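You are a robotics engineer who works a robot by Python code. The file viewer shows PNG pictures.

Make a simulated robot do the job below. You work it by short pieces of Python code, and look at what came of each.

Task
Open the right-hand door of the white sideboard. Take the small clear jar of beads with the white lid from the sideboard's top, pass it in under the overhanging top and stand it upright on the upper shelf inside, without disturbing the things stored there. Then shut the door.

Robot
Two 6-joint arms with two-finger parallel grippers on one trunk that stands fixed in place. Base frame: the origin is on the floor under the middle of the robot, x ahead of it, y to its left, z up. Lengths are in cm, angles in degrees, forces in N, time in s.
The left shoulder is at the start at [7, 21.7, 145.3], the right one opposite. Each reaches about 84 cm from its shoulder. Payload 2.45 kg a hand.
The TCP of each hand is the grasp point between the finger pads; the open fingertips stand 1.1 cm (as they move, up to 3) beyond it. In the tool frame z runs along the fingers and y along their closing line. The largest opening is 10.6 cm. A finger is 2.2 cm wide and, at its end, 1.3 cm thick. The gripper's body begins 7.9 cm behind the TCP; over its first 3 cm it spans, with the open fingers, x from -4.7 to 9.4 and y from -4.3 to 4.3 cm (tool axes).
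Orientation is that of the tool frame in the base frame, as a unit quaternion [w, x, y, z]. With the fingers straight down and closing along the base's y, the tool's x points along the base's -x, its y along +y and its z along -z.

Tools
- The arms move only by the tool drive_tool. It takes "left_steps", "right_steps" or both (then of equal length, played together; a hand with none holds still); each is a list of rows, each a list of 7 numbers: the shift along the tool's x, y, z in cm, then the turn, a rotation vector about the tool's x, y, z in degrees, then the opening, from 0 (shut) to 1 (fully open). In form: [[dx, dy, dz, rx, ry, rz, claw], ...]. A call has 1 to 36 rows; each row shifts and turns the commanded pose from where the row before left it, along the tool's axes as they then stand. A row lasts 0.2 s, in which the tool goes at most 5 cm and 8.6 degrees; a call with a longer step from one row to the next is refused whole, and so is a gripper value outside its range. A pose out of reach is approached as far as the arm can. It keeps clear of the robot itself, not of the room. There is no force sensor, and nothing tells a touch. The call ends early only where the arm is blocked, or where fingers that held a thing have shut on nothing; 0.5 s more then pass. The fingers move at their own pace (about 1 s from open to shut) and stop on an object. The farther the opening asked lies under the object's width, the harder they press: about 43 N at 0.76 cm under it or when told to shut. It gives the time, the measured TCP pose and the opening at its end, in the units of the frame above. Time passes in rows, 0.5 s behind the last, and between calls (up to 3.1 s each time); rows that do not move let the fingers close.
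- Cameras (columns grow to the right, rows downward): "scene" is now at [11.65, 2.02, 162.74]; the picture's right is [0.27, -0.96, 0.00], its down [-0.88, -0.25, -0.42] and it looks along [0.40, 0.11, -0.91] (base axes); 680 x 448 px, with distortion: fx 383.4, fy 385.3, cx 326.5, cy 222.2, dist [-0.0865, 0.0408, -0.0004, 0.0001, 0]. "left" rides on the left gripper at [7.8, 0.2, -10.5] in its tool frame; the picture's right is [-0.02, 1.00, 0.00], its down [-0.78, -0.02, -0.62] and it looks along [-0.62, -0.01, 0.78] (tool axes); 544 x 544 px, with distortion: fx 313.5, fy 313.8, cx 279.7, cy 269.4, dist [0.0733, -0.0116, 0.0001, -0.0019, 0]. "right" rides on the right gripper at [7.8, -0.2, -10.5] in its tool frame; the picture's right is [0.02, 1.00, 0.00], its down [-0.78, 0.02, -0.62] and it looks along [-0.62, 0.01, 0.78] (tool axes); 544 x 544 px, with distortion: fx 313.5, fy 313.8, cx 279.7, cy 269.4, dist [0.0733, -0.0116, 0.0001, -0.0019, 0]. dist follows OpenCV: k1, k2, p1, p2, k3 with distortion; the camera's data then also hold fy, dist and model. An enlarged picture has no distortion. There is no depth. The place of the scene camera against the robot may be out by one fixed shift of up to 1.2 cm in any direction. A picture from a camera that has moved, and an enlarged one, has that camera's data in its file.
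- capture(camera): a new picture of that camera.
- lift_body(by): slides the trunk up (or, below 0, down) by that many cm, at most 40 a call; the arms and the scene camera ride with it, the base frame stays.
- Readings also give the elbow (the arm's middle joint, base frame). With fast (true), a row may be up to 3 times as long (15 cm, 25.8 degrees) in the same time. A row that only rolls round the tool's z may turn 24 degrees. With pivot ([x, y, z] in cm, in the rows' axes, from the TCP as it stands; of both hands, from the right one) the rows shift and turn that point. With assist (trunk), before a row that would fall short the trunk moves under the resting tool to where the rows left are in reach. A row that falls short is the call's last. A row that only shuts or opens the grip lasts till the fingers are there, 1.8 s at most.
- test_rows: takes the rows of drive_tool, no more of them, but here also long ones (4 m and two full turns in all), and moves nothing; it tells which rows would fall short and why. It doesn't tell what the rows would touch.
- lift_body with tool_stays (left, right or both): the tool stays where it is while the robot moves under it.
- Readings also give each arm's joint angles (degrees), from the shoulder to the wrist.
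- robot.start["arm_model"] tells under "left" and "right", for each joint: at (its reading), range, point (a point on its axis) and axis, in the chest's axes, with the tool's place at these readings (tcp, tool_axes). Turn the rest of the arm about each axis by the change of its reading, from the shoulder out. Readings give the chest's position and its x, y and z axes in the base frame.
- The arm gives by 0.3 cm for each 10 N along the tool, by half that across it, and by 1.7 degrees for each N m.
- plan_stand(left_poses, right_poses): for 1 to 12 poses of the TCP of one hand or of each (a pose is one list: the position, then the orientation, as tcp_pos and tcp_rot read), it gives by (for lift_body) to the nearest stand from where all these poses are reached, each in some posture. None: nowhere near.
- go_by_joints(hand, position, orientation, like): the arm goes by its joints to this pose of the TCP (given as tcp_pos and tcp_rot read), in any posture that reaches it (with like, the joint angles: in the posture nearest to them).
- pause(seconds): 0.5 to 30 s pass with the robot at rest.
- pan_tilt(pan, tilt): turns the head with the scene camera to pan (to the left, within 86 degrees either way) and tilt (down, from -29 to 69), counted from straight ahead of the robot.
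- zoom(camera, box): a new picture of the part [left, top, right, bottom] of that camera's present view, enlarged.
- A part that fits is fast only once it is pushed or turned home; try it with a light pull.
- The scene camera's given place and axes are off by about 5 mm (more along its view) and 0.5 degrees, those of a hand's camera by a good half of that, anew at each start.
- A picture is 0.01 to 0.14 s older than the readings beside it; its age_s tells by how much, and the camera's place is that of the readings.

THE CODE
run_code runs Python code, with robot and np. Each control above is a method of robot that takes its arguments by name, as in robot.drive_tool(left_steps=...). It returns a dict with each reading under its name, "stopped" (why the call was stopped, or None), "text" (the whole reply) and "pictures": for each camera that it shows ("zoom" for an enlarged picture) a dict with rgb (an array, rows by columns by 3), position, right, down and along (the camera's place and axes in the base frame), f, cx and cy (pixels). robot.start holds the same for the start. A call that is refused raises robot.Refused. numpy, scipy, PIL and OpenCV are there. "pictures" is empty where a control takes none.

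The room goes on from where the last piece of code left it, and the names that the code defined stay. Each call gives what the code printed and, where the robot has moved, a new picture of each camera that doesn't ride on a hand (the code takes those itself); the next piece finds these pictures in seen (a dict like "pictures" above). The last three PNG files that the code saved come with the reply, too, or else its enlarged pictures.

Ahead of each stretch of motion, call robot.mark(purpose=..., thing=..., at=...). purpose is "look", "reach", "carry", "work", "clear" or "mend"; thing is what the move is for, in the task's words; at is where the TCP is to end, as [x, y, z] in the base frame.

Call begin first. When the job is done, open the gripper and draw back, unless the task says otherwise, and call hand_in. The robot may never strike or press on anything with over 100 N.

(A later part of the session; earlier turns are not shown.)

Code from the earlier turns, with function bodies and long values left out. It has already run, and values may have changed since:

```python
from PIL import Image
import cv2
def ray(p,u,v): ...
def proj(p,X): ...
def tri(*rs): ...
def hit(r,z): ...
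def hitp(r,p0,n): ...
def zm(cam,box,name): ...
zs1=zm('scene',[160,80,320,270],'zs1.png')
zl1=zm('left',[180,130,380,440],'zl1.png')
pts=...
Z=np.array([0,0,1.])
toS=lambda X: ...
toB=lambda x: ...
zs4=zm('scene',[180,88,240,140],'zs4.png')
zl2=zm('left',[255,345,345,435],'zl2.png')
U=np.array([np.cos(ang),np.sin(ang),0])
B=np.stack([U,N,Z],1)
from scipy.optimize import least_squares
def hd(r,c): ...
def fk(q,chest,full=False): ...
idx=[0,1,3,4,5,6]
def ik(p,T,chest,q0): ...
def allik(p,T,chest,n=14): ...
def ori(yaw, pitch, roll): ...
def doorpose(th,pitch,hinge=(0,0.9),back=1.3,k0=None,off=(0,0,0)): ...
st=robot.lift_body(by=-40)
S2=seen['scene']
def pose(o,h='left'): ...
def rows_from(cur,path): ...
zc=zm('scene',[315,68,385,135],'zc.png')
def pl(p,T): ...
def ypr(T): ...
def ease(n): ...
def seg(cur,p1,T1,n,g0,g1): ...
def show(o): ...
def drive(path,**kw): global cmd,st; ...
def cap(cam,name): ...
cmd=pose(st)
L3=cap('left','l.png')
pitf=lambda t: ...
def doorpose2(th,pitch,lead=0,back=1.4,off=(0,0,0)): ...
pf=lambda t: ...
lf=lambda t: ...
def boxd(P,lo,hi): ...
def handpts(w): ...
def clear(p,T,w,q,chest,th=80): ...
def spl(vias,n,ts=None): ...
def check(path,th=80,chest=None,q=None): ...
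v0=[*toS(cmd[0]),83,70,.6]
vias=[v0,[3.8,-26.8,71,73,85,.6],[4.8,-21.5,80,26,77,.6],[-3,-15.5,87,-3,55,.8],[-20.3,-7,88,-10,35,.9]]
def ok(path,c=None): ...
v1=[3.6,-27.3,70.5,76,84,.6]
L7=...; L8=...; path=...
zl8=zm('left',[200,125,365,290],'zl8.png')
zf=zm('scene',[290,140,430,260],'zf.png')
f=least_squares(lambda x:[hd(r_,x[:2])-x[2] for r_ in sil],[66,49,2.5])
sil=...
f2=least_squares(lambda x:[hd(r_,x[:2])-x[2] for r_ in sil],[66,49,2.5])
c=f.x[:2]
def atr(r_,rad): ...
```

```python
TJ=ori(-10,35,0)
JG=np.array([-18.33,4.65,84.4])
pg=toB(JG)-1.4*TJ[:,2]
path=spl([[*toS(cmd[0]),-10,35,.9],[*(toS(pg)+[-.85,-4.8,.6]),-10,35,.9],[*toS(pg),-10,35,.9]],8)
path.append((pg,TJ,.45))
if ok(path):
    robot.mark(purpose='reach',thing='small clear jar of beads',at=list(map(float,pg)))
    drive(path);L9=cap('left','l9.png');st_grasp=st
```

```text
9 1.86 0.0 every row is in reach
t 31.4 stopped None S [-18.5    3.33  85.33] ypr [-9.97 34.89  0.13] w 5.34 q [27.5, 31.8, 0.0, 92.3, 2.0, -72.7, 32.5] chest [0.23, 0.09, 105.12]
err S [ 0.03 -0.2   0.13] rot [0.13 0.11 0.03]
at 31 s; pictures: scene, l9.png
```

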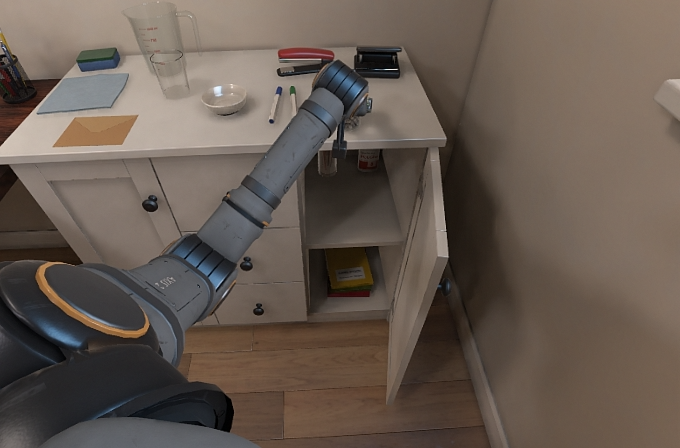

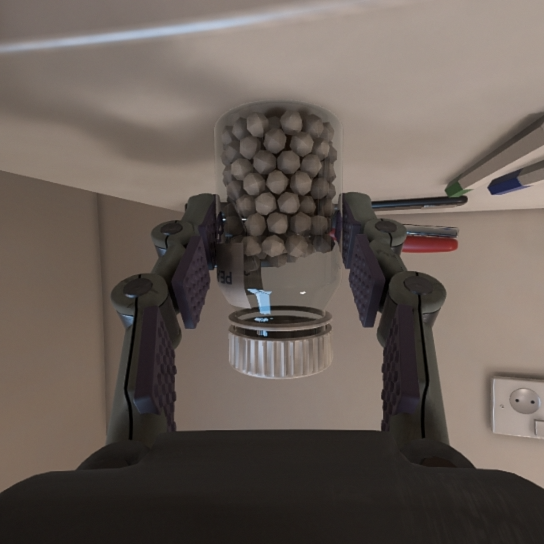

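```python
for c in (92,90,88,85):
    c_=np.array([.2,.1,c]);q=np.array([0,20,0,100,0,-50,20.])
    for x in ([-20.5,-11,54],[-16.6,11,53],[-16.6,11,49],[-16.3,13,49]):
        q,e=ik(toB(x),TJ,c_,q);print(c,x,q[idx].round(0),round(e,2),toS(fk(q,c_,True)[2][3]))
g=toS(pg)
path=spl([[*g,-10,35,.45],[g[0]-.1,g[1]-.7,g[2]+2.6,-10,35,.45],[-19.7,-5.5,88.2,-10,35,.45],[-20.4,-10.5,83.5,-10,35,.45],[-20.5,-11,71,-10,35,.45]],16)
check(path);ok(path)
```

```text
92 [-20.5, -11, 54] [ -6.  20. 106. -18. -58.  49.] 0.0 [-47.77 -49.9   63.97]
92 [-16.6, 11, 53] [ 42.  21.  36. -14. -30.  36.] 0.0 [-33.43 -34.68  73.57]
92 [-16.6, 11, 49] [ 53.  19.  11. -31. -16.  51.] 0.39 [-30.61 -32.95  77.44]
92 [-16.3, 13, 49] [ 53.  20.  11. -27. -15.  47.] 2.07 [-30.87 -32.66  77.75]
90 [-20.5, -11, 54] [ -6.  22. 109. -16. -62.  48.] 0.0 [-48.14 -49.2   62.26]
90 [-16.6, 11, 53] [ 40.  22.  42. -11. -35.  34.] 0.0 [-34.21 -34.9   71.02]
90 [-16.6, 11, 49] [ 46.  20.  26. -19. -24.  40.] 0.0 [-32.27 -34.09  72.81]
90 [-16.3, 13, 49] [ 55.  20.  11. -25. -17.  44.] 1.16 [-30.66 -32.31  76.51]
88 [-20.5, -11, 54] [ -5.  23. 112. -14. -65.  47.] 0.0 [-48.46 -48.4   60.59]
88 [-16.6, 11, 53] [ 39.  23.  47.  -9. -39.  32.] 0.0 [-34.79 -34.96  68.78]
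88 [-16.6, 11, 49] [ 42.  21.  36. -14. -30.  36.] 0.0 [-33.43 -34.68  69.57]
88 [-16.3, 13, 49] [ 57.  21.  11. -23. -19.  41.] 0.31 [-30.45 -31.96  75.33]
85 [-20.5, -11, 54] [ -4.  26. 116. -11. -70.  47.] 0.0 [-48.85 -47.01  58.19]
85 [-16.6, 11, 53] [ 39.  24.  53.  -6. -44.  30.] 0.0 [-35.4  -34.82  65.77]
85 [-16.6, 11, 49] [ 40.  22.  45. -10. -37.  33.] 0.0 [-34.52 -34.95  65.87]
85 [-16.3, 13, 49] [ 49.  22.  30. -12. -30.  32.] 0.0 [-32.42 -33.16  69.06]
[-18.5   3.5  85.6] [-10.  35.] [ 28.  32.  92.   2. -73.  32.] 0.0 {'top': 3.1, 'jar': -0.7}
[-18.6   3.3  86.8] [-10.  35.] [ 29.  32.  93.   3. -74.  32.] 0.0 {'top': 4.3, 'jar': -0.7}
[-18.6   2.8  87.8] [-10.  35.] [ 29.  33.  94.   3. -76.  32.] 0.0 {'top': 5.3, 'jar': -0.7}
[-18.8   1.1  88. ] [-10.  35.] [ 27.  34.  99.   4. -79.  33.] 0.0 {'top': 5.5, 'jar': -0.6}
[-19.2  -1.7  88.1] [-10.  35.] [ 23.  35. 106.   4. -82.  36.] 0.0 {'top': 5.6, 'jar': -0.1}
[-19.6  -4.6  88.2] [-10.  35.] [ 19.  36. 112.   4. -85.  39.] 0.0 {'top': 5.7, 'jar': 2.8}
[-19.9  -7.   87.8] [-10.  35.] [ 15.  37. 117.   4. -87.  41.] 0.0 {'jar': 5.2}
[-20.2  -9.2  85.9] [-10.  35.] [ 10.  36. 122.   2. -87.  44.] 0.0 {}
[-20.4 -10.5  83.7] [-10.  35.] [  5.  35. 123.  -1. -85.  45.] 0.0 {}
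[-20.4 -10.7  81.5] [-10.  35.] [  3.  33. 122.  -4. -82.  46.] 0.0 {'top': 5.5}
[-20.5 -10.8  79.2] [-10.  35.] [  0.  31. 120.  -6. -78.  46.] 0.0 {'top': 5.6}
[-20.5 -10.9  76.7] [-10.  35.] [ -2.  28. 118.  -9. -74.  46.] 0.0 {'top': 5.9}
[-20.5 -11.   74.3] [-10.  35.] [ -4.  26. 116. -11. -70.  47.] 0.0 {}
[-20.5 -11.   72.5] [-10.  35.] [ -5.  24. 114. -13. -67.  47.] 0.0 {}
[-20.5 -11.   71.4] [-10.  35.] [ -5.  24. 112. -14. -65.  47.] 0.0 {}
[-20.5 -11.   71. ] [-10.  35.] [ -5.  23. 112. -14. -65.  47.] 0.0 {}
16 2.94 0.0 every row is in reach
at 31 s; pictures: scene
```

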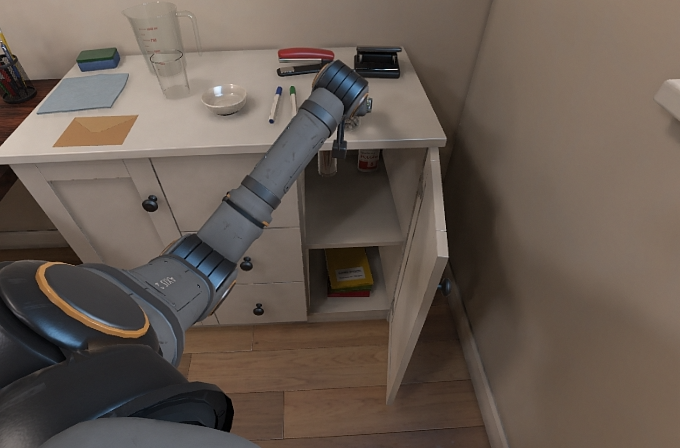

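```python
path=spl([[*g,-10,35,.45],[g[0]-.1,g[1]-.7,g[2]+2.6,-10,35,.45],[-19.7,-5.5,88.2,-10,35,.45],[-20.4,-10.5,83.5,-10,35,.45],[-20.5,-11,74,-10,35,.45]],15)
if ok(path):
    robot.mark(purpose='carry',thing='small clear jar of beads',at=list(map(float,toB([-16.6,11,50]))))
    drive(path);L10=cap('left','l10.png')
    if not st['stopped'] and st['left_gripper_width']>5:
        st=robot.lift_body(by=-19);show(st);cmd=(cmd[0]-19*Z,cmd[1]);print(toS(cmd[0]),st['right_tcp_pos'])
        L11=cap('left','l11.png')
```

```text
15 2.82 0.0 every row is in reach
t 34.8 stopped None S [-20.52 -11.1   73.9 ] ypr [-9.98 34.8   0.1 ] w 5.34 q [-4.0, 25.5, 0.0, 116.2, -12.2, -69.9, 46.5] chest [0.2, 0.07, 105.12]
err S [-0.02 -0.1  -0.1 ] rot [0.22 0.07 0.02]
t 37.8 stopped None S [-20.56 -11.11  54.95] ypr [-10.05  34.97   0.05] w 5.34 q [-3.9, 25.5, 0.0, 116.1, -12.2, -69.9, 46.5] chest [0.09, 0.11, 86.3]
[-20.5 -11.   55. ] [32.08, -21.59, 43.71]
at 38 s; pictures: scene, l10.png, l11.png
```

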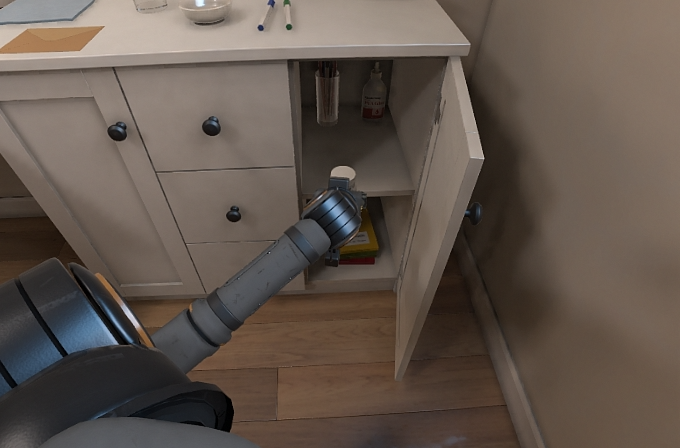

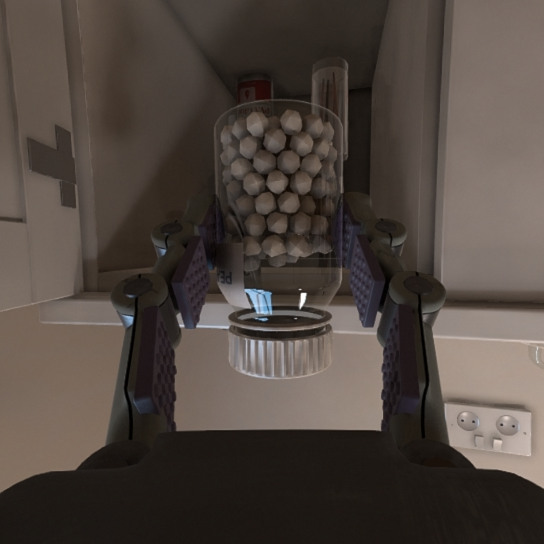

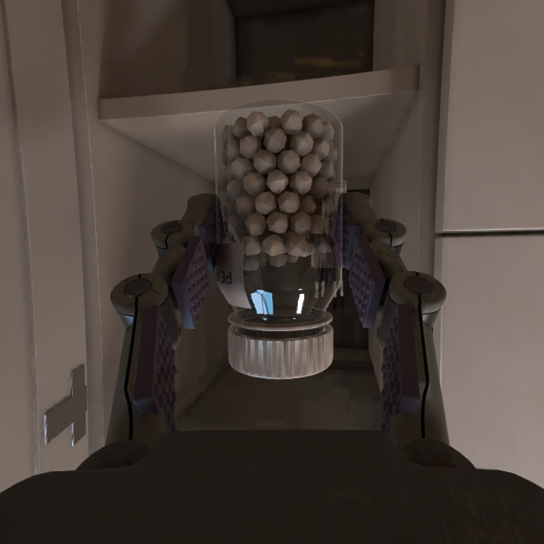

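```python
S5=seen['scene']
for k,rs in {'left corner':(ray(L11,419,88),ray(zf,136,392)),'right corner':(ray(L11,100,119),ray(zf,502,377)),'right 3':(ray(L11,100,119),ray(zf,502,377),ray(S5,414.5,190)),
             'left low':(ray(L11,420,65),ray(zf,137,407)),'right low':(ray(L11,98,98),ray(zf,498,392)),'drawer':(ray(L11,436,233),ray(L3,313,150)),'drawer2':(ray(L11,436,233),ray(zf,113,326)),'tube':(ray(L10,330,58),ray(S5,327,126))}.items():
    X,e=tri(*rs);print(k,toS(X),np.round(e,2))
zg=zm('left',[370,45,450,125],'zg.png');zh=zm('left',[70,70,150,150],'zh.png');zi=zm('scene',[290,50,440,205],'zi.png')
```

```text
left corner [-28.81   3.82  42.41] [0.3 0.3]
right corner [-0.7   4.2  42.07] [0.15 0.15]
right 3 [-0.76  4.29 42.16] [0.29 0.05 0.28]
left low [-28.79   3.62  40.86] [0.3 0.3]
right low [-0.71  4.22 40.21] [0.19 0.19]
drawer [-29.64  -0.25  53.72] [0.11 0.11]
drawer2 [-29.69   0.45  53.71] [0.02 0.02]
tube [-20.99  39.7   38.31] [0.16 0.16]
zg.png (544, 544, 3) 2184.2 -609.8 1513.7
zh.png (544, 544, 3) 2208.7 1421.0 1353.0
zi.png (449, 680, 3) 1089.7 227.8 497.6
at 38 s; pictures: zg.png, zh.png, zi.png
```

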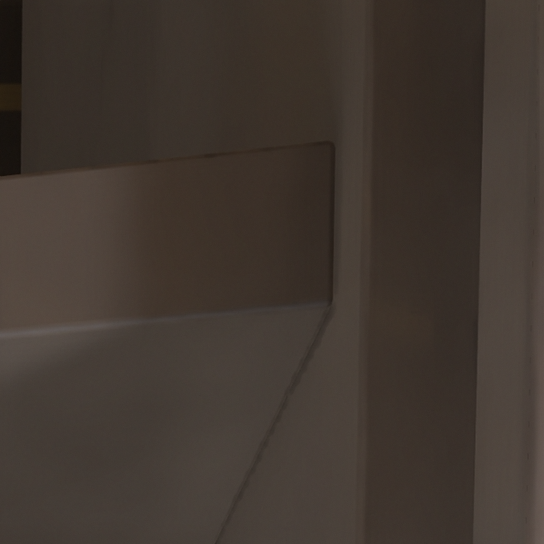

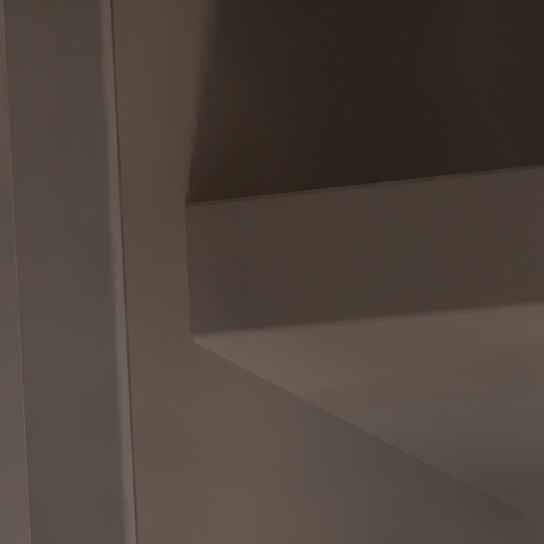

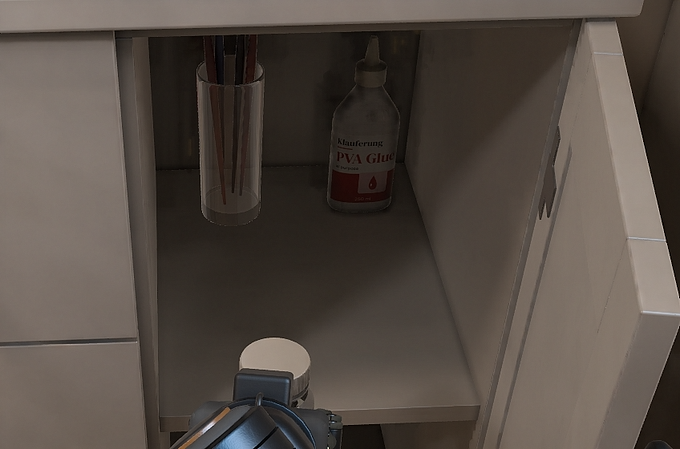

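```python
PL=np.array([-16.8,11.3,48.3])
path=spl([[*toS(cmd[0]),-10,35,.45],[-18.6,0.5,52.6,-10,35,.45],[PL[0],PL[1],50.2,-10,35,.45]],12)
check(path[-2:])
if ok(path+[(toB(PL-[0,0,1]),TJ,.45)]):
    robot.mark(purpose='carry',thing='small clear jar of beads',at=list(map(float,toB(PL))))
    drive(path);L12=cap('left','l12.png')
    Image.fromarray((255*(L12['rgb']/255.)**.55).astype(np.uint8)).resize((1088,1088),Image.LANCZOS).save('l12.png')
    zj=zm('scene',[300,95,420,205],'zj.png')
```

```text
[-16.9  10.9  50.3] [-10.  35.] [ 39.  23.  45.  -9. -37.  33.] 0.0 {}
[-16.8  11.3  50.2] [-10.  35.] [ 41.  22.  43. -10. -36.  33.] 0.0 {}
13 2.9 0.0 every row is in reach
t 40.7 stopped None S [-16.73  11.3   50.23] ypr [-9.94 34.84 -0.04] w 5.34 q [40.0, 22.6, 0.0, 45.2, -9.3, -36.8, 32.8] chest [0.24, 0.1, 86.28]
err S [ 0.07 -0.    0.03] rot [ 0.15 -0.07  0.06]
zj.png (449, 680, 3) 1549.6 202.5 518.2
at 41 s; pictures: scene, l12.png, zj.png
```

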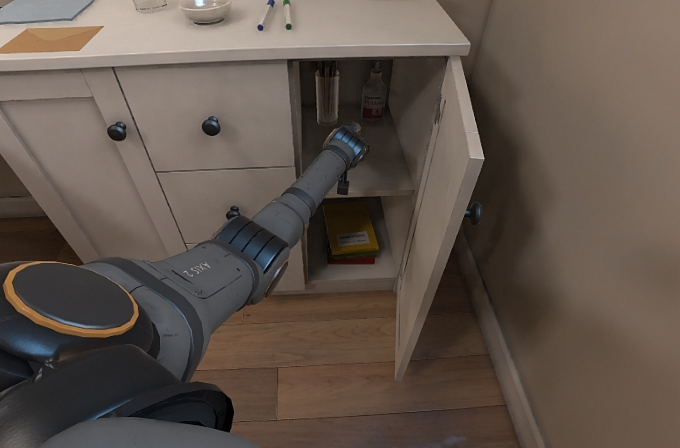

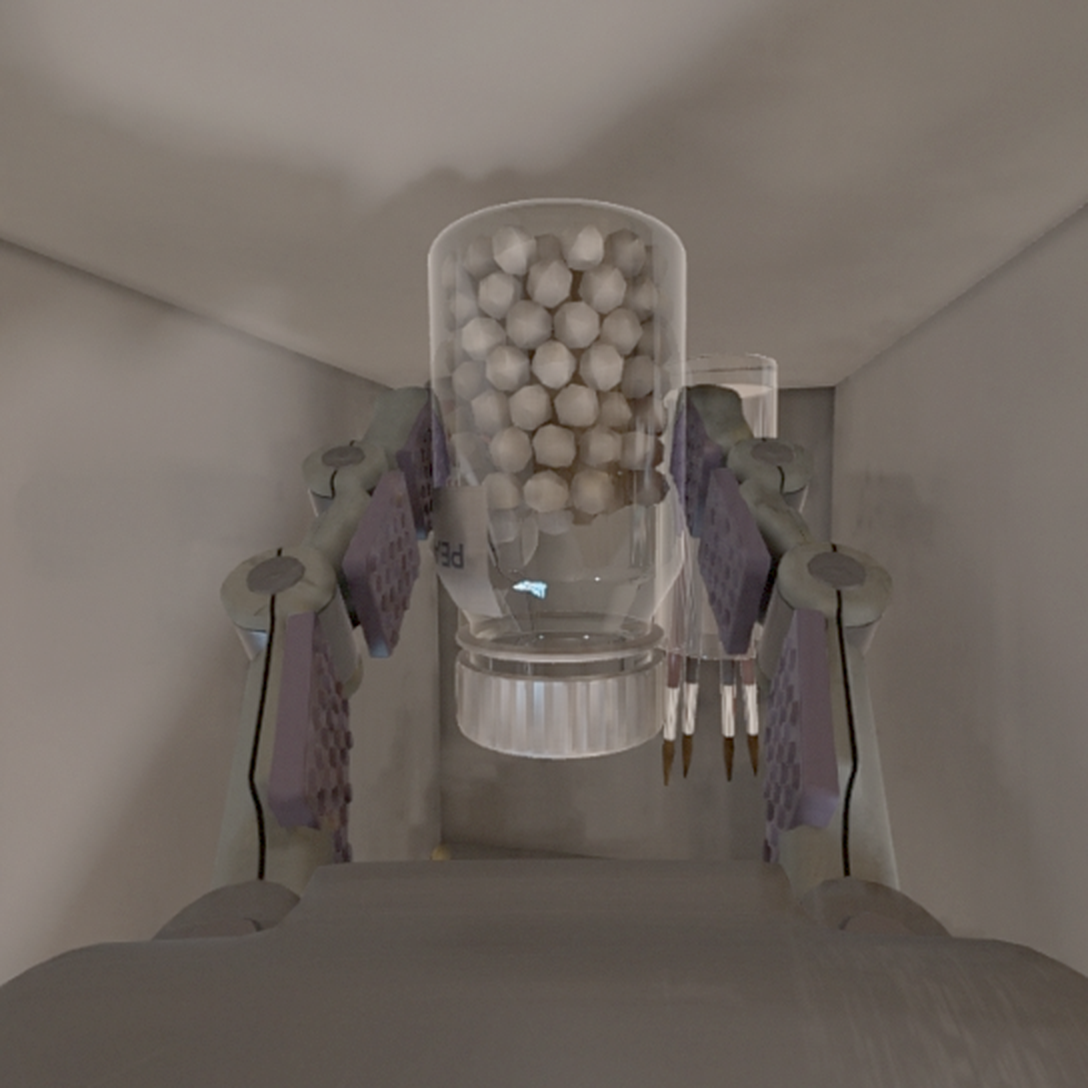

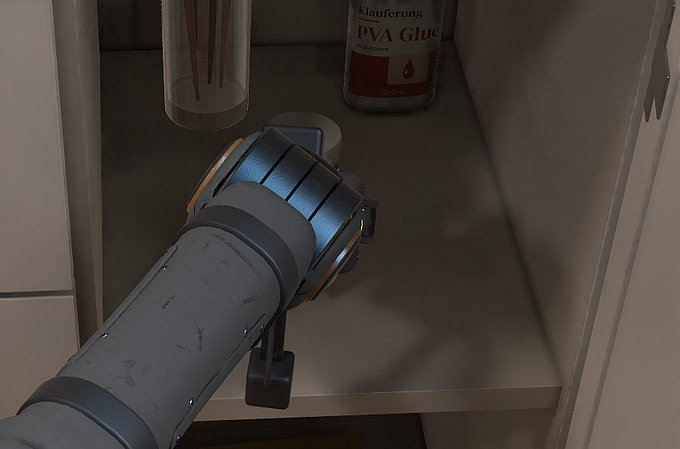

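```python
def line2(rs):
    # intersect in the (u,z) plane
    A=[];b=[]
    for o,d in rs:
        o=toS(o)[[0,2]];d=(d@B)[[0,2]];d/=np.linalg.norm(d);nn=np.array([-d[1],d[0]]);A.append(nn);b.append(nn@o)
    return np.linalg.lstsq(np.array(A),np.array(b),rcond=None)[0]
print(toS(L12['position']))
for u_ in (-28.3,-28.6): print('left',[toS(hitp(ray(L12,a/2,b/2),toB([u_,0,0]),U)) for a,b in [(1086,203),(960,296),(835,385)]])
for u_ in (-.6,-1.2): print('right',[toS(hitp(ray(L12,a/2,b/2),toB([u_,0,0]),U)) for a,b in [(2,239),(200,316),(385,385)]])
print('left',line2([ray(L12,543,101.5),ray(zf,136,392)]),'right',line2([ray(L12,1,119.5),ray(zf,502,377)]))
print('right L10',line2([ray(L12,1,119.5),ray(L10,165,0)]),line2([ray(L12,100,158),ray(L10,200,47)]),'left L10',line2([ray(L12,480,148),ray(L10,388,5)]))
X,e=tri(ray(L12,730/2,353/2),ray(L10,330,57));print('tube',toS(X),e)
p,T=pose(st);c=(p+1.4*T[:,2])[:2];print('jar bottom',toS(atr(ray(L12,279,99),2.35)))
p,T=pose(st_grasp);c=(p+1.4*T[:,2])[:2];print('jar bottom at grasp',toS(atr(ray(L9,279,100),2.35)))
```

```text
[-19.24  -1.4   49.94]
left [array([-28.3 ,  16.12,  43.46]), array([-28.3 ,  22.54,  43.53]), array([-28.3 ,  39.23,  43.53])]
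left [array([-28.6 ,  16.7 ,  43.24]), array([-28.6 ,  23.33,  43.32]), array([-28.6 ,  40.57,  43.31])]
right [array([-0.6 , 14.41, 42.52]), array([-0.6 , 21.56, 42.54]), array([-0.6 , 37.26, 42.44])]
right [array([-1.2 , 13.9 , 42.76]), array([-1.2 , 20.82, 42.78]), array([-1.2 , 36.02, 42.68])]
left [-28.51  43.31] right [-0.96 42.66]
right L10 [-1.7  42.96] [-2.2  43.18] left L10 [-28.87  43.13]
tube [-21.52  30.58  43.15] [0.14725991099456057, 0.147259910994555]
jar bottom [-17.13  10.15  44.61]
jar bottom at grasp [-18.61   2.13  79.67]
at 41 s; pictures: none, as the robot has not moved
```

```python
PL[2]=48.55
path=seg(cmd,toB(PL),TJ,5,.45,.45)
robot.mark(purpose='carry',thing='small clear jar of beads',at=list(map(float,toB(PL))))
drive(path);L13=cap('left','l13.png')
Image.fromarray((255*(L13['rgb']/255.)**.55).astype(np.uint8)).resize((1088,1088),Image.LANCZOS).save('l13.png')
```

```text
t 41.9 stopped None S [-16.77  11.25  48.74] ypr [-10.02  34.68  -0.04] w 5.34 q [40.4, 22.0, 0.0, 41.7, -11.2, -33.8, 34.5] chest [0.21, 0.09, 86.28]
err S [ 0.03 -0.05  0.19] rot [ 0.31 -0.09 -0.02]
at 42 s; pictures: scene, l13.png
```

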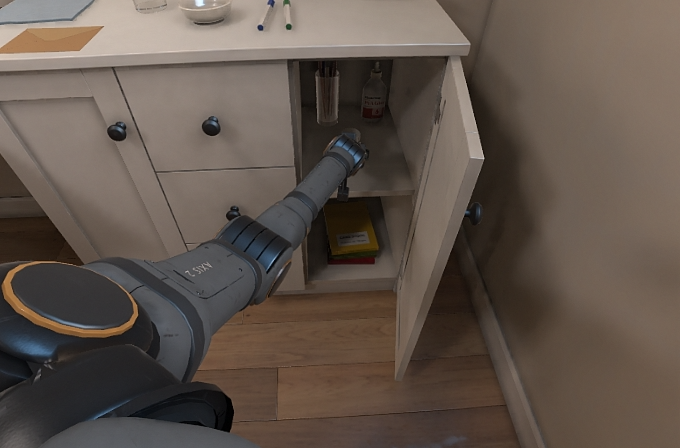

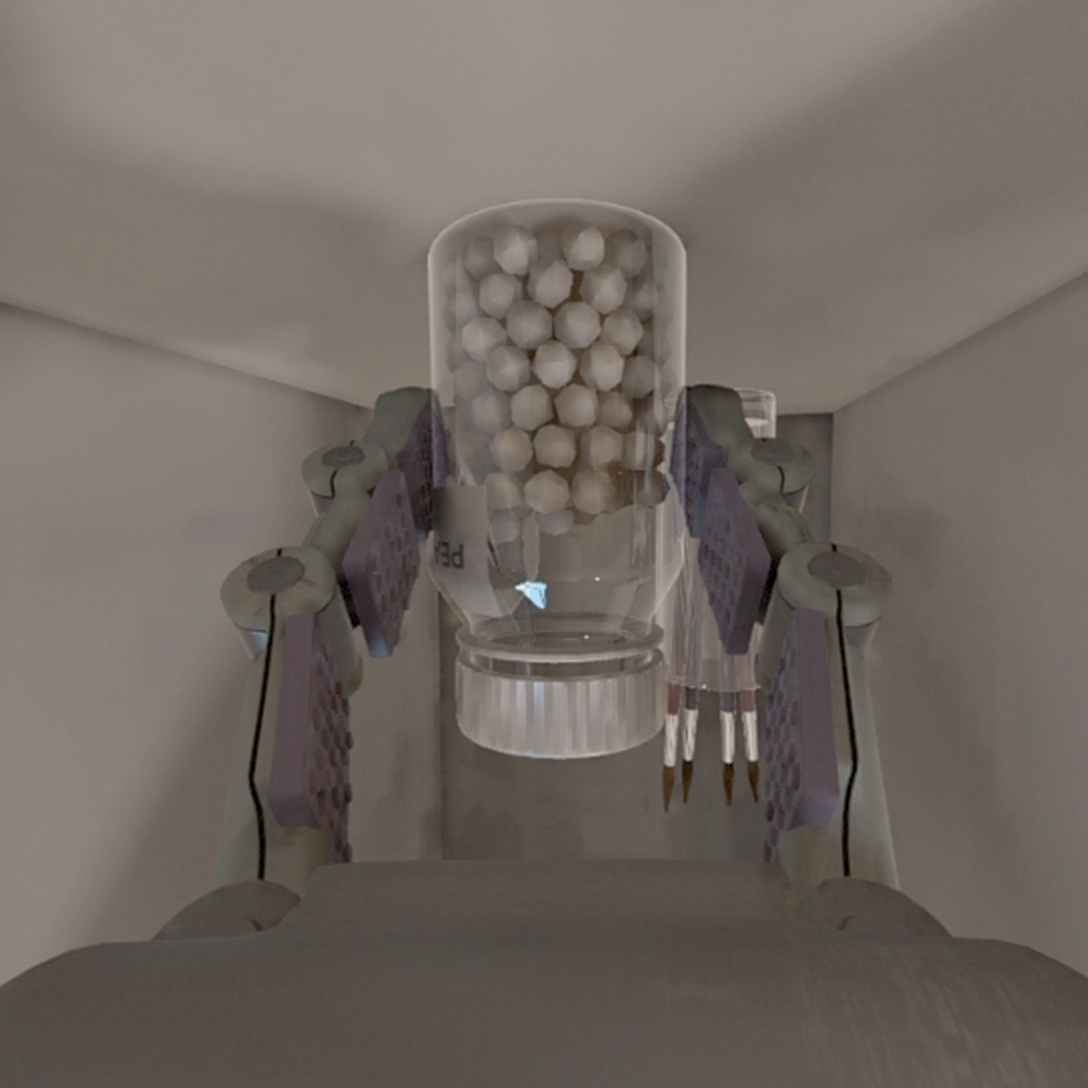

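```python
def edge_pts(P,a,b,n=12):
    g=cv2.GaussianBlur(P['rgb'].astype(float).sum(2),(0,0),sigmaX=1.2,sigmaY=1.0);out=[]
    for t in np.linspace(.05,.9,n):
        x=int(round(a[0]+(b[0]-a[0])*t));y=int(round(a[1]+(b[1]-a[1])*t));col=g[y-6:y+7,x];i=int(np.argmin(col));out.append((x,y-6+i))
    return out
def slope(P,uvs):
    d=np.array([ray(P,*uv)[1]@B for uv in uvs]);return np.median(d[:,2]/np.abs(d[:,0]))
z1,z2=L12['position'][2],L13['position'][2];print(z1,z2)
for nm,e1,e2 in [('right',[(1,119.5),(100,158),(192,192.5)],[(1,151),(100,180),(182,204)]),('left',[(543,101.5),(480,148),(417.5,192.5)],[(543,136),(480,171),(416,206)])]:
    s1,s2=slope(L12,e1),slope(L13,e2);w=(z1-z2)/(s2-s1);print(nm,s1,s2,w,z2+s2*w)
    if nm=='right': sr=s2
    else: sl_=s2
for W in (26.8,27.2,27.6): print(W,z2-W/(-1/sr-1/sl_))
p,T=pose(st);c=(p+1.4*T[:,2])[:2];print('jar bottom',toS(atr(ray(L13,279,99),2.35)))
for P in (L9,L10,L11,L12,L13):
    a=P['rgb'][110:260,225:335].astype(np.float32).mean(2);b=L12['rgb'][110:260,225:335].astype(np.float32).mean(2)
    print(cv2.phaseCorrelate(b-b.mean(),a-a.mean(),cv2.createHanningWindow(a.shape[::-1],cv2.CV_32F)))
```

```text
49.94 48.38
right -0.39826359523560123 -0.30585889925973003 16.882258888740285 43.216410879272104
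left -0.7079940477538681 -0.5413233159809081 9.359771709198696 43.31333734155227
26.8 43.14235790147755
27.2 43.06418413881303
27.6 42.98601037614852
jar bottom [-17.01  10.07  43.  ]
((0.3109619458276427, 0.05497984309025128), 0.7265880292256673)
((0.18653224037552008, -0.190230971217062), 0.7534322672949897)
((0.3464359080431194, -0.8085984886166102), 0.7072459030151367)
((2.842170943040401e-14, 4.263256414560601e-14), 1.0000000005394818)
((0.3110291453022924, 0.03376404759822549), 0.8723381712171766)
at 42 s; pictures: none, as the robot has not moved
```

```python
path=[(cmd[0],cmd[1],.8)]+spl([[*PL,-10,35,.8],[PL[0]-1.25,PL[1]-7,PL[2]+2.5,-10,35,.8],[-20,-11,63,-10,35,.8]],12)
check(path)
if ok(path):
    robot.mark(purpose='clear',thing='small clear jar of beads',at=list(map(float,path[-1][0])))
    drive(path);L14=cap('left','l14.png')
    Image.fromarray((255*(L14['rgb']/255.)**.6).astype(np.uint8)).rotate(180).save('l14.png')
    zk=zm('scene',[290,50,440,205],'zk.png');zm_=zm('scene',[450,190,500,235],'zm.png')
```

```text
[-16.8  11.3  48.6] [-10.  35.] [ 42.  22.  39. -11. -32.  34.] 0.0 {}
[-16.9  10.8  48.7] [-10.  35.] [ 40.  22.  42. -11. -34.  34.] 0.0 {}
[-17.2   9.4  49.1] [-10.  35.] [ 35.  23.  51. -10. -38.  35.] 0.0 {}
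[-17.6   7.   49.9] [-10.  35.] [ 28.  23.  63.  -8. -44.  36.] 0.0 {}
[-18.    4.3  51. ] [-10.  35.] [ 22.  24.  74.  -8. -50.  38.] 0.0 {}
[-18.4   1.8  52.4] [-10.  35.] [ 17.  25.  83.  -7. -55.  39.] 0.0 {}
[-18.8  -0.7  53.9] [-10.  35.] [ 13.  26.  92.  -7. -60.  41.] 0.0 {}
[-19.1  -3.2  55.6] [-10.  35.] [  9.  27.  99.  -7. -64.  42.] 0.0 {}
[-19.4  -5.5  57.5] [-10.  35.] [  6.  28. 107.  -6. -69.  43.] 0.0 {}
[-19.7  -7.8  59.5] [-10.  35.] [  5.  30. 113.  -6. -74.  44.] 0.0 {}
[-19.9  -9.6  61.4] [-10.  35.] [  4.  30. 118.  -5. -79.  44.] 0.0 {}
[-20.  -10.7  62.6] [-10.  35.] [  3.  31. 121.  -5. -82.  44.] 0.0 {}
[-20. -11.  63.] [-10.  35.] [  3.  31. 122.  -5. -83.  44.] 0.0 {}
13 3.08 0.0 every row is in reach
t 45.6 stopped None S [-20.07 -11.24  62.95] ypr [-10.03  34.83   0.01] w 8.48 q [3.0, 31.1, 0.0, 123.3, -5.1, -83.0, 44.4] chest [0.09, -0.03, 86.17]
err S [-0.07 -0.24 -0.05] rot [ 0.17 -0.02 -0.03]
zk.png (449, 680, 3) 1089.7 227.8 497.6
zm.png (449, 680, 3) 3777.0 -1142.7 320.9
at 46 s; pictures: scene, l14.png, zk.png, zm.png
```

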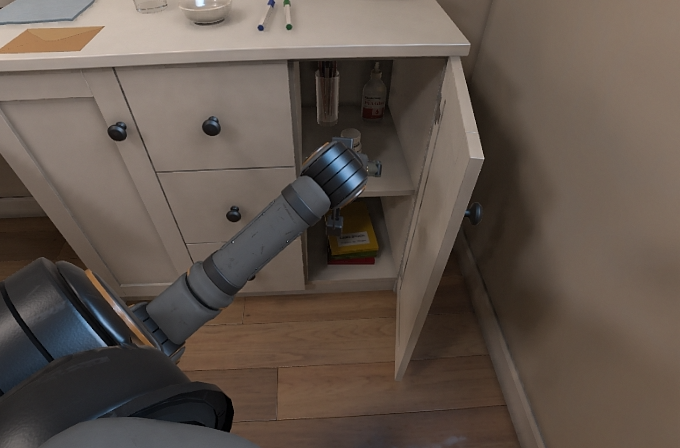

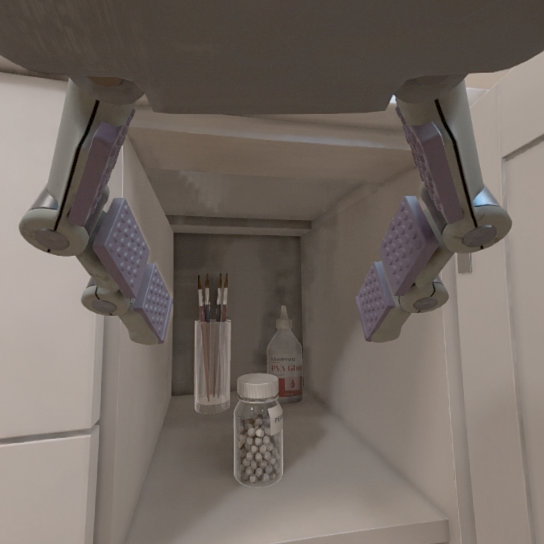

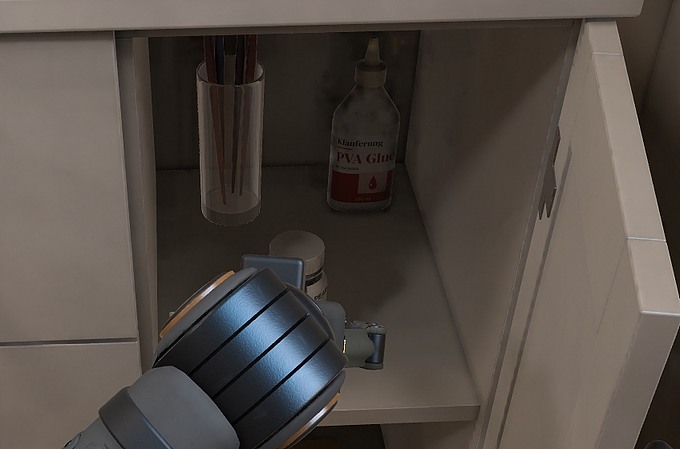

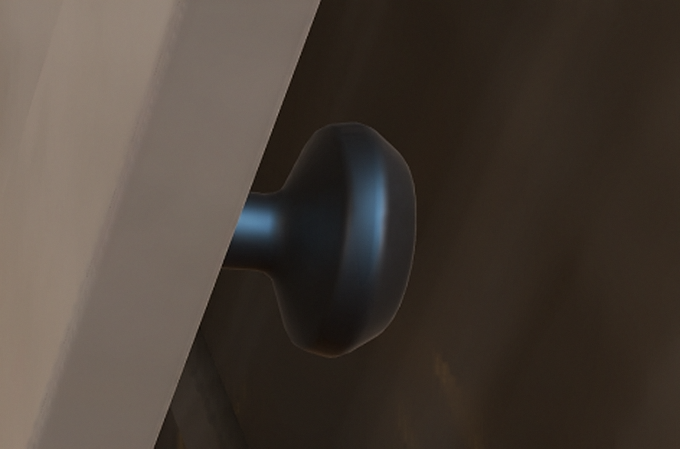

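```python
X,e=tri(ray(zm_,346,240),ray(L7,297,270));print('knob now',toS(X),e)
pk,Tk=doorpose2(80,70,3);print('expected',toS(pk+1.4*Tk[:,2]))
robot.mark(purpose='reach',thing='knob of the right-hand door',at=list(map(float,pk)))
st=robot.lift_body(by=19);show(st);cmd=(cmd[0]+19*Z,cmd[1])
vias=[[*toS(cmd[0]),-10,35,.6],[-12,-12.5,86.3,-8,43,.6],[-3,-15.5,87,-3,55,.6],[4.8,-21.5,80,26,77,.6],[3.2,-27.3,70,78,83,.6]]
path=spl(vias,24);check(path);good=ok(path)
```

```text
knob now [ -2.03 -26.87  65.89] [0.2634978974373625, 0.2634978974373627]
expected [ -2.25 -26.8   65.55]
t 48.4 stopped None S [-20.26 -11.19  81.84] ypr [-9.98 34.8   0.1 ] w 8.48 q [3.0, 30.9, 0.0, 123.1, -5.2, -82.9, 44.3] chest [0.08, 0.13, 105.27]
[-19.7 -11.   82.2] [-10.  35.] [  5.  29. 122.  -6. -83.  43.] 0.0 {'top': 5.9}
[-19.  -11.1  82.8] [-10.  36.] [  7.  27. 121.  -7. -85.  40.] 0.0 {}
[-17.7 -11.3  83.7] [-10.  37.] [ 11.  22. 120.  -9. -88.  36.] 0.0 {}
[-16.  -11.6  84.8] [-9. 39.] [ 15.  16. 118. -13. -91.  32.] 0.0 {}
[-13.7 -12.1  85.9] [-9. 41.] [ 21.   9. 115. -18. -95.  28.] 0.0 {}
[-10.9 -12.8  86.4] [-8. 44.] [ 26.   2. 111. -24. -97.  25.] 0.0 {}
[ -7.5 -13.7  86.8] [-6. 48.] [  32.   -5.  104.  -29. -100.   25.] 0.0 {}
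[ -4.4 -14.8  87. ] [-4. 52.] [  37.   -9.   97.  -33. -102.   28.] 0.0 {}
[ -2.2 -15.9  86.9] [-2. 57.] [  42.  -11.   90.  -34. -105.   32.] 0.0 {}
[ -0.2 -17.   86.2] [ 2. 61.] [  46.  -13.   83.  -34. -108.   38.] 0.0 {'door': 5.5}
[  1.7 -18.2  84.9] [ 7. 66.] [  50.  -13.   75.  -31. -110.   47.] 0.0 {'door': 4.2}
[  3.3 -19.4  83.3] [13. 71.] [  53.  -14.   67.  -28. -110.   56.] 0.0 {'door': 3.5}
[  4.4 -20.5  81.6] [20. 75.] [  54.  -14.   61.  -24. -110.   65.] 0.0 {'door': 3.3}
[  4.8 -21.5  80. ] [26. 77.] [  55.  -14.   58.  -22. -110.   73.] 0.0 {'door': 3.7}
[  4.8 -22.4  78.7] [32. 78.] [  54.  -14.   58.  -21. -110.   81.] 0.0 {'door': 4.0}
[  4.8 -23.3  77.3] [39. 80.] [  52.  -14.   57.  -20. -110.   88.] 0.0 {'door': 4.4}
[  4.7 -24.2  75.9] [46. 81.] [  51.  -15.   57.  -19. -110.   96.] 0.0 {'door': 4.8}
[  4.5 -25.1  74.4] [54. 82.] [  49.  -15.   58.  -18. -110.  104.] 0.0 {'door': 5.3, 'knob': 4.8}
[  4.2 -25.8  73.1] [61. 82.] [  48.  -15.   58.  -18. -110.  111.] 0.0 {'door': 5.5, 'knob': 3.8}
[  4.  -26.4  72. ] [67. 83.] [  46.  -15.   59.  -17. -109.  117.] 0.0 {'door': 4.8, 'knob': 3.3}
[  3.7 -26.8  71.1] [72. 83.] [  45.  -15.   60.  -17. -109.  122.] 0.0 {'door': 4.4, 'knob': 3.1}
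[  3.4 -27.1  70.5] [75. 83.] [  44.  -15.   60.  -17. -109.  126.] 0.0 {'door': 4.2, 'knob': 3.0}
[  3.3 -27.2  70.1] [77. 83.] [  43.  -15.   60.  -17. -109.  128.] 0.0 {'door': 4.1, 'knob': 3.1}
[  3.2 -27.3  70. ] [78. 83.] [  43.  -15.   60.  -17. -109.  129.] 0.0 {'door': 4.1, 'knob': 3.1}
24 3.49 7.55 every row is in reach
at 48 s; pictures: scene
```

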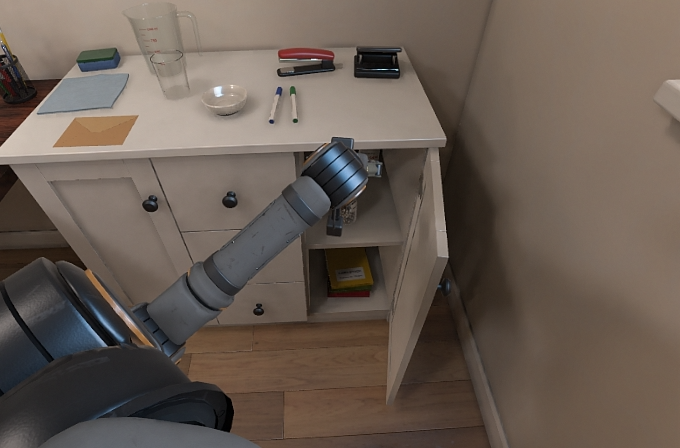

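```python
of=lambda t:(-0.15*np.clip(t/80,0,1),0,0)
pk,Tk=doorpose2(80,70,3,off=of(80))
path=spl(vias[:-1]+[[3.0,-27.0,70,78,82,.6],[*toS(pk),83,70,.6]],28);check(path[-9:])
if ok(path):
    robot.mark(purpose='reach',thing='knob of the right-hand door',at=list(map(float,pk)))
    drive(path);L15=cap('left','l15.png')
```

```text
[  4.  -26.2  73.1] [66. 81.] [  47.  -15.   58.  -19. -111.  116.] 0.0 {'door': 5.7, 'knob': 3.9}
[  3.6 -26.7  71.7] [72. 82.] [  46.  -15.   59.  -18. -110.  123.] 0.0 {'door': 4.8, 'knob': 3.3}
[  3.2 -27.   70.4] [77. 82.] [  44.  -15.   59.  -17. -109.  128.] 0.0 {'door': 4.2, 'knob': 2.8}
[  2.5 -27.   69.3] [79. 81.] [  43.  -14.   59.  -18. -109.  130.] 0.0 {'door': 3.6, 'knob': 2.3}
[  1.2 -27.   68.4] [81. 78.] [  42.  -14.   58.  -20. -110.  131.] 0.0 {'door': 2.8, 'knob': 1.4}
[ -0.1 -27.   67.8] [82. 75.] [  42.  -14.   57.  -22. -111.  131.] 0.0 {'door': 1.9, 'knob': 1.4}
[ -1.1 -27.   67.3] [83. 72.] [  42.  -14.   57.  -24. -111.  132.] 0.0 {'door': 1.3, 'knob': 1.4}
[ -1.6 -27.   67. ] [83. 70.] [  41.  -14.   56.  -25. -112.  132.] 0.0 {'door': 0.7, 'knob': 1.3}
[ -1.8 -27.   66.9] [83. 70.] [  41.  -14.   56.  -26. -112.  132.] 0.0 {'door': 0.4, 'knob': 1.2}
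28 3.35 8.58 every row is in reach
t 54.5 stopped None S [ -1.65 -27.23  66.8 ] ypr [82.83 69.9  -0.12] w 6.35 q [40.6, -14.6, 0.0, 57.5, -26.4, -112.5, 131.3] chest [0.31, -0.1, 105.24]
err S [ 0.16 -0.22 -0.07] rot [ 0.13  0.08 -0.17]
at 55 s; pictures: scene, l15.png
```

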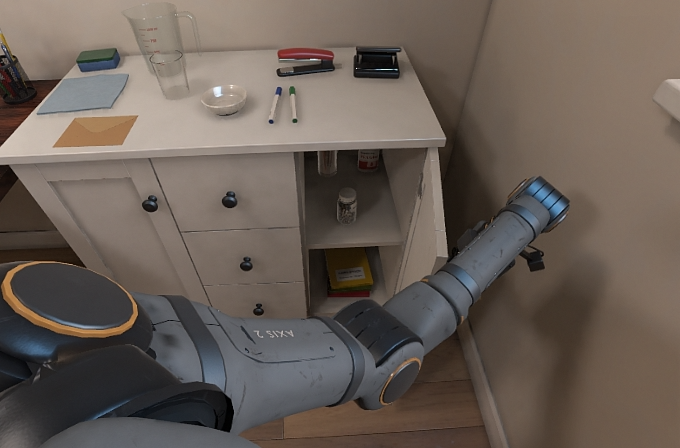

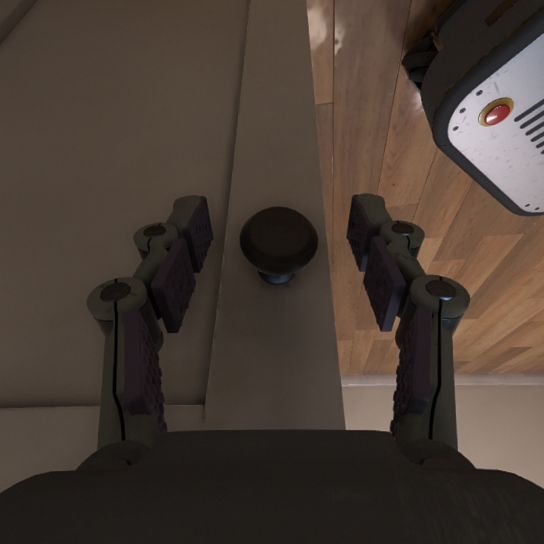

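```python
zn=zm('scene',[280,135,460,335],'zn.png')
path=[(pk,Tk,.25)]+[(*doorpose2(t,pf(t),lf(t),off=of(t)),.25) for t in 80-79.9*ease(26)]
if ok(path):
    robot.mark(purpose='work',thing='right-hand door',at=list(map(float,path[-1][0])))
    drive(path);L16=cap('left','l16.png')
    zd2=zm('scene',[350,280,420,335],'zd2.png')
```

```text
zn.png (449, 680, 3) 851.9 241.2 195.2
27 2.14 5.03 every row is in reach
t 61.1 stopped None S [-26.49  -3.51  66.7 ] ypr [ 0.27 61.96 -0.08] w 3.36 q [13.6, 36.1, 0.0, 86.2, 16.8, -79.5, 42.7] chest [0.16, 0.07, 105.09]
err S [ 0.05 -0.26 -0.09] rot [ 0.04 -0.08  0.17]
zd2.png (449, 680, 3) 3072.5 -133.8 -461.8
at 61 s; pictures: scene, zn.png, l16.png, zd2.png
```

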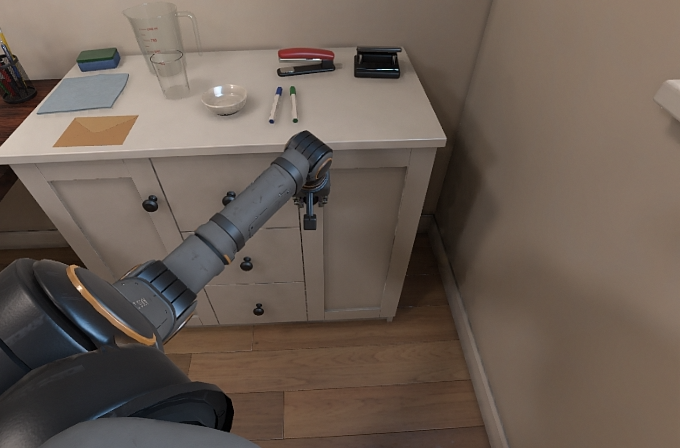

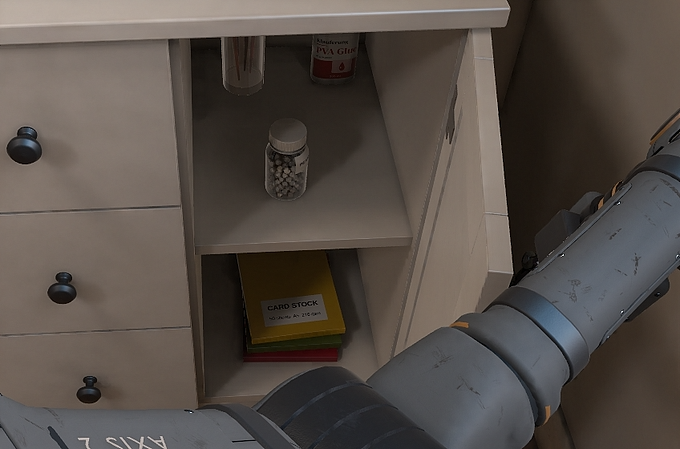

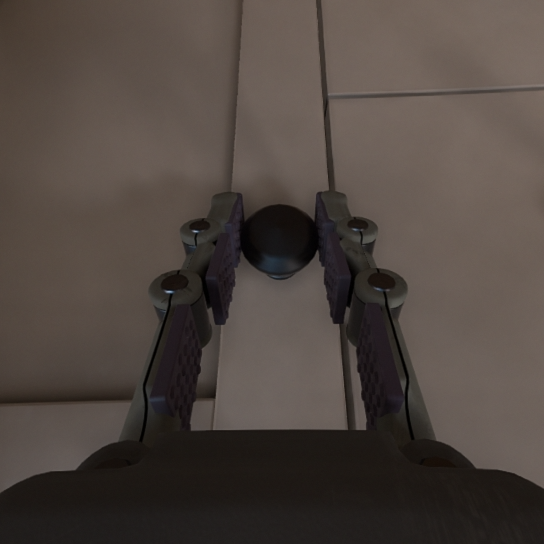

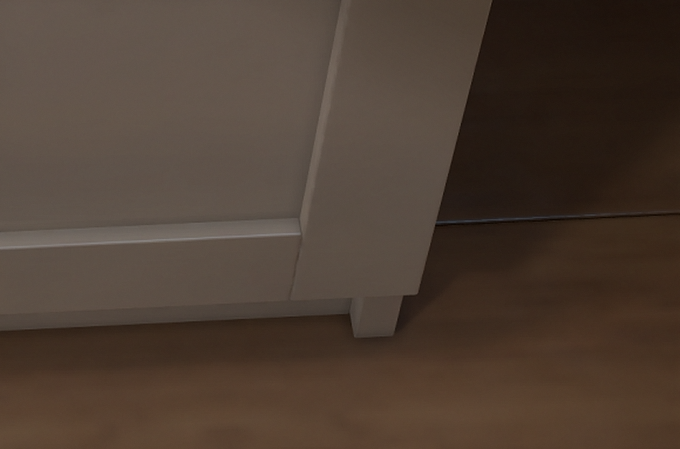

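```python
a=toS(cmd[0])
path=[(cmd[0],cmd[1],.6)]+spl([[*a,0,62,1],[a[0]-.2,-9,68,0,62,1],[-29,-19,70,-8,62,1]],9)
if ok(path):
    robot.mark(purpose='clear',thing='right-hand door',at=list(map(float,path[-1][0])))
    drive(path);L17=cap('left','l17.png')
    S9=robot.capture(camera='scene')['pictures']['scene']
    Image.fromarray(np.hstack([S2['rgb'][30:340,260:460],S9['rgb'][30:340,260:460]])).resize((1200,930),Image.LANCZOS).save('cmp.png')
```

```text
10 2.49 2.45 every row is in reach
t 64.0 stopped None S [-29.01 -19.07  69.97] ypr [-8.12 61.78  0.18] w 10.6 q [-22.0, 68.6, 0.0, 126.2, 32.6, -75.7, 75.1] chest [0.12, 0.09, 105.09]
err S [-0.01 -0.07 -0.03] rot [ 0.25  0.15 -0.12]
at 64 s; pictures: scene, l17.png, cmp.png
```

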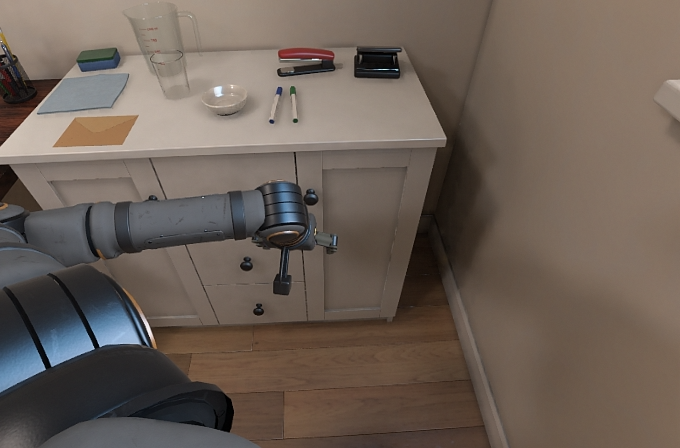

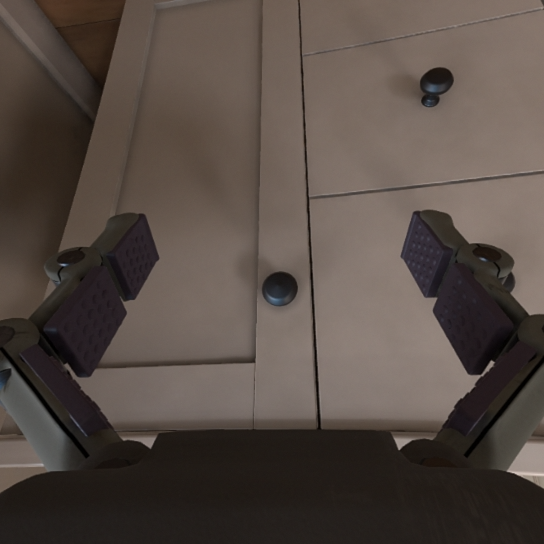

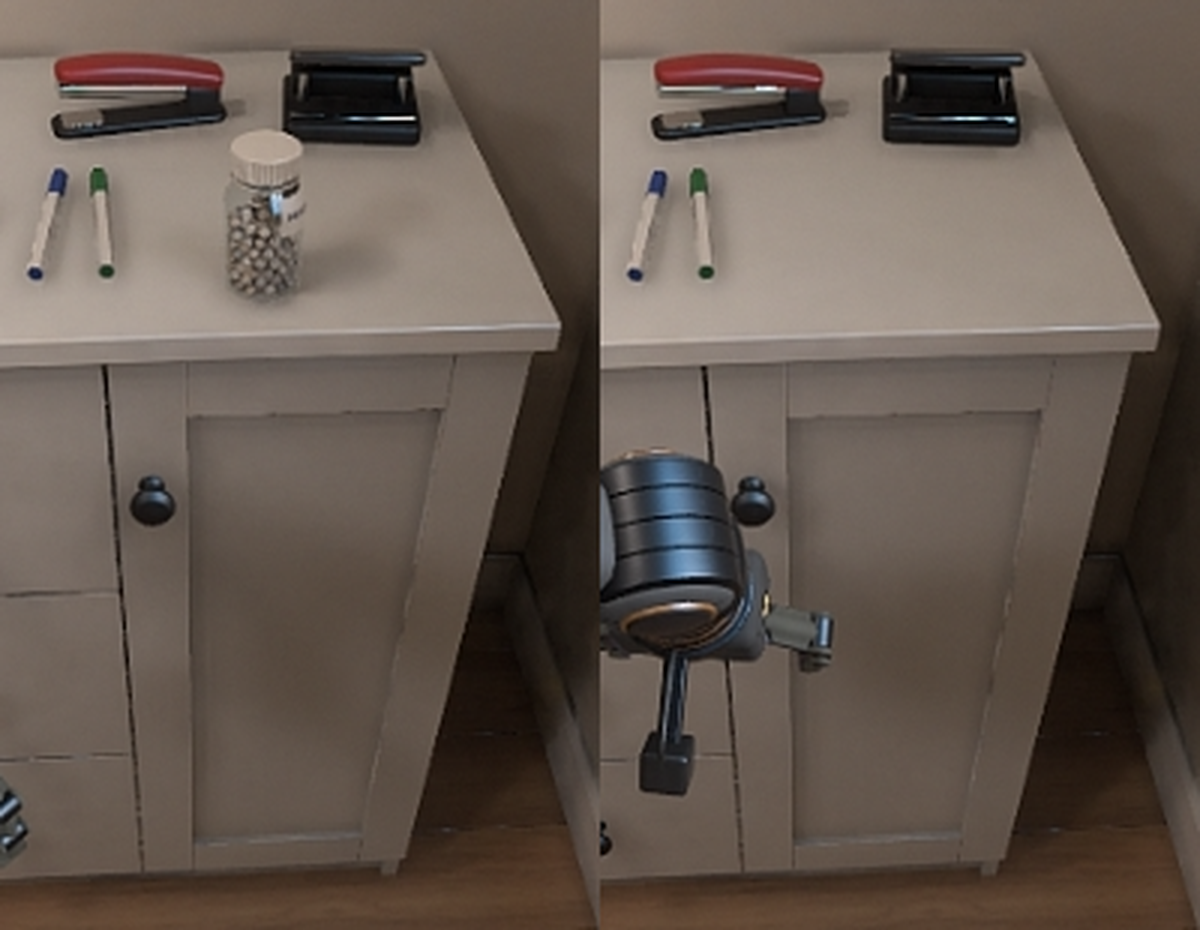

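Request:
hand_in()

```text
Handed in.
```

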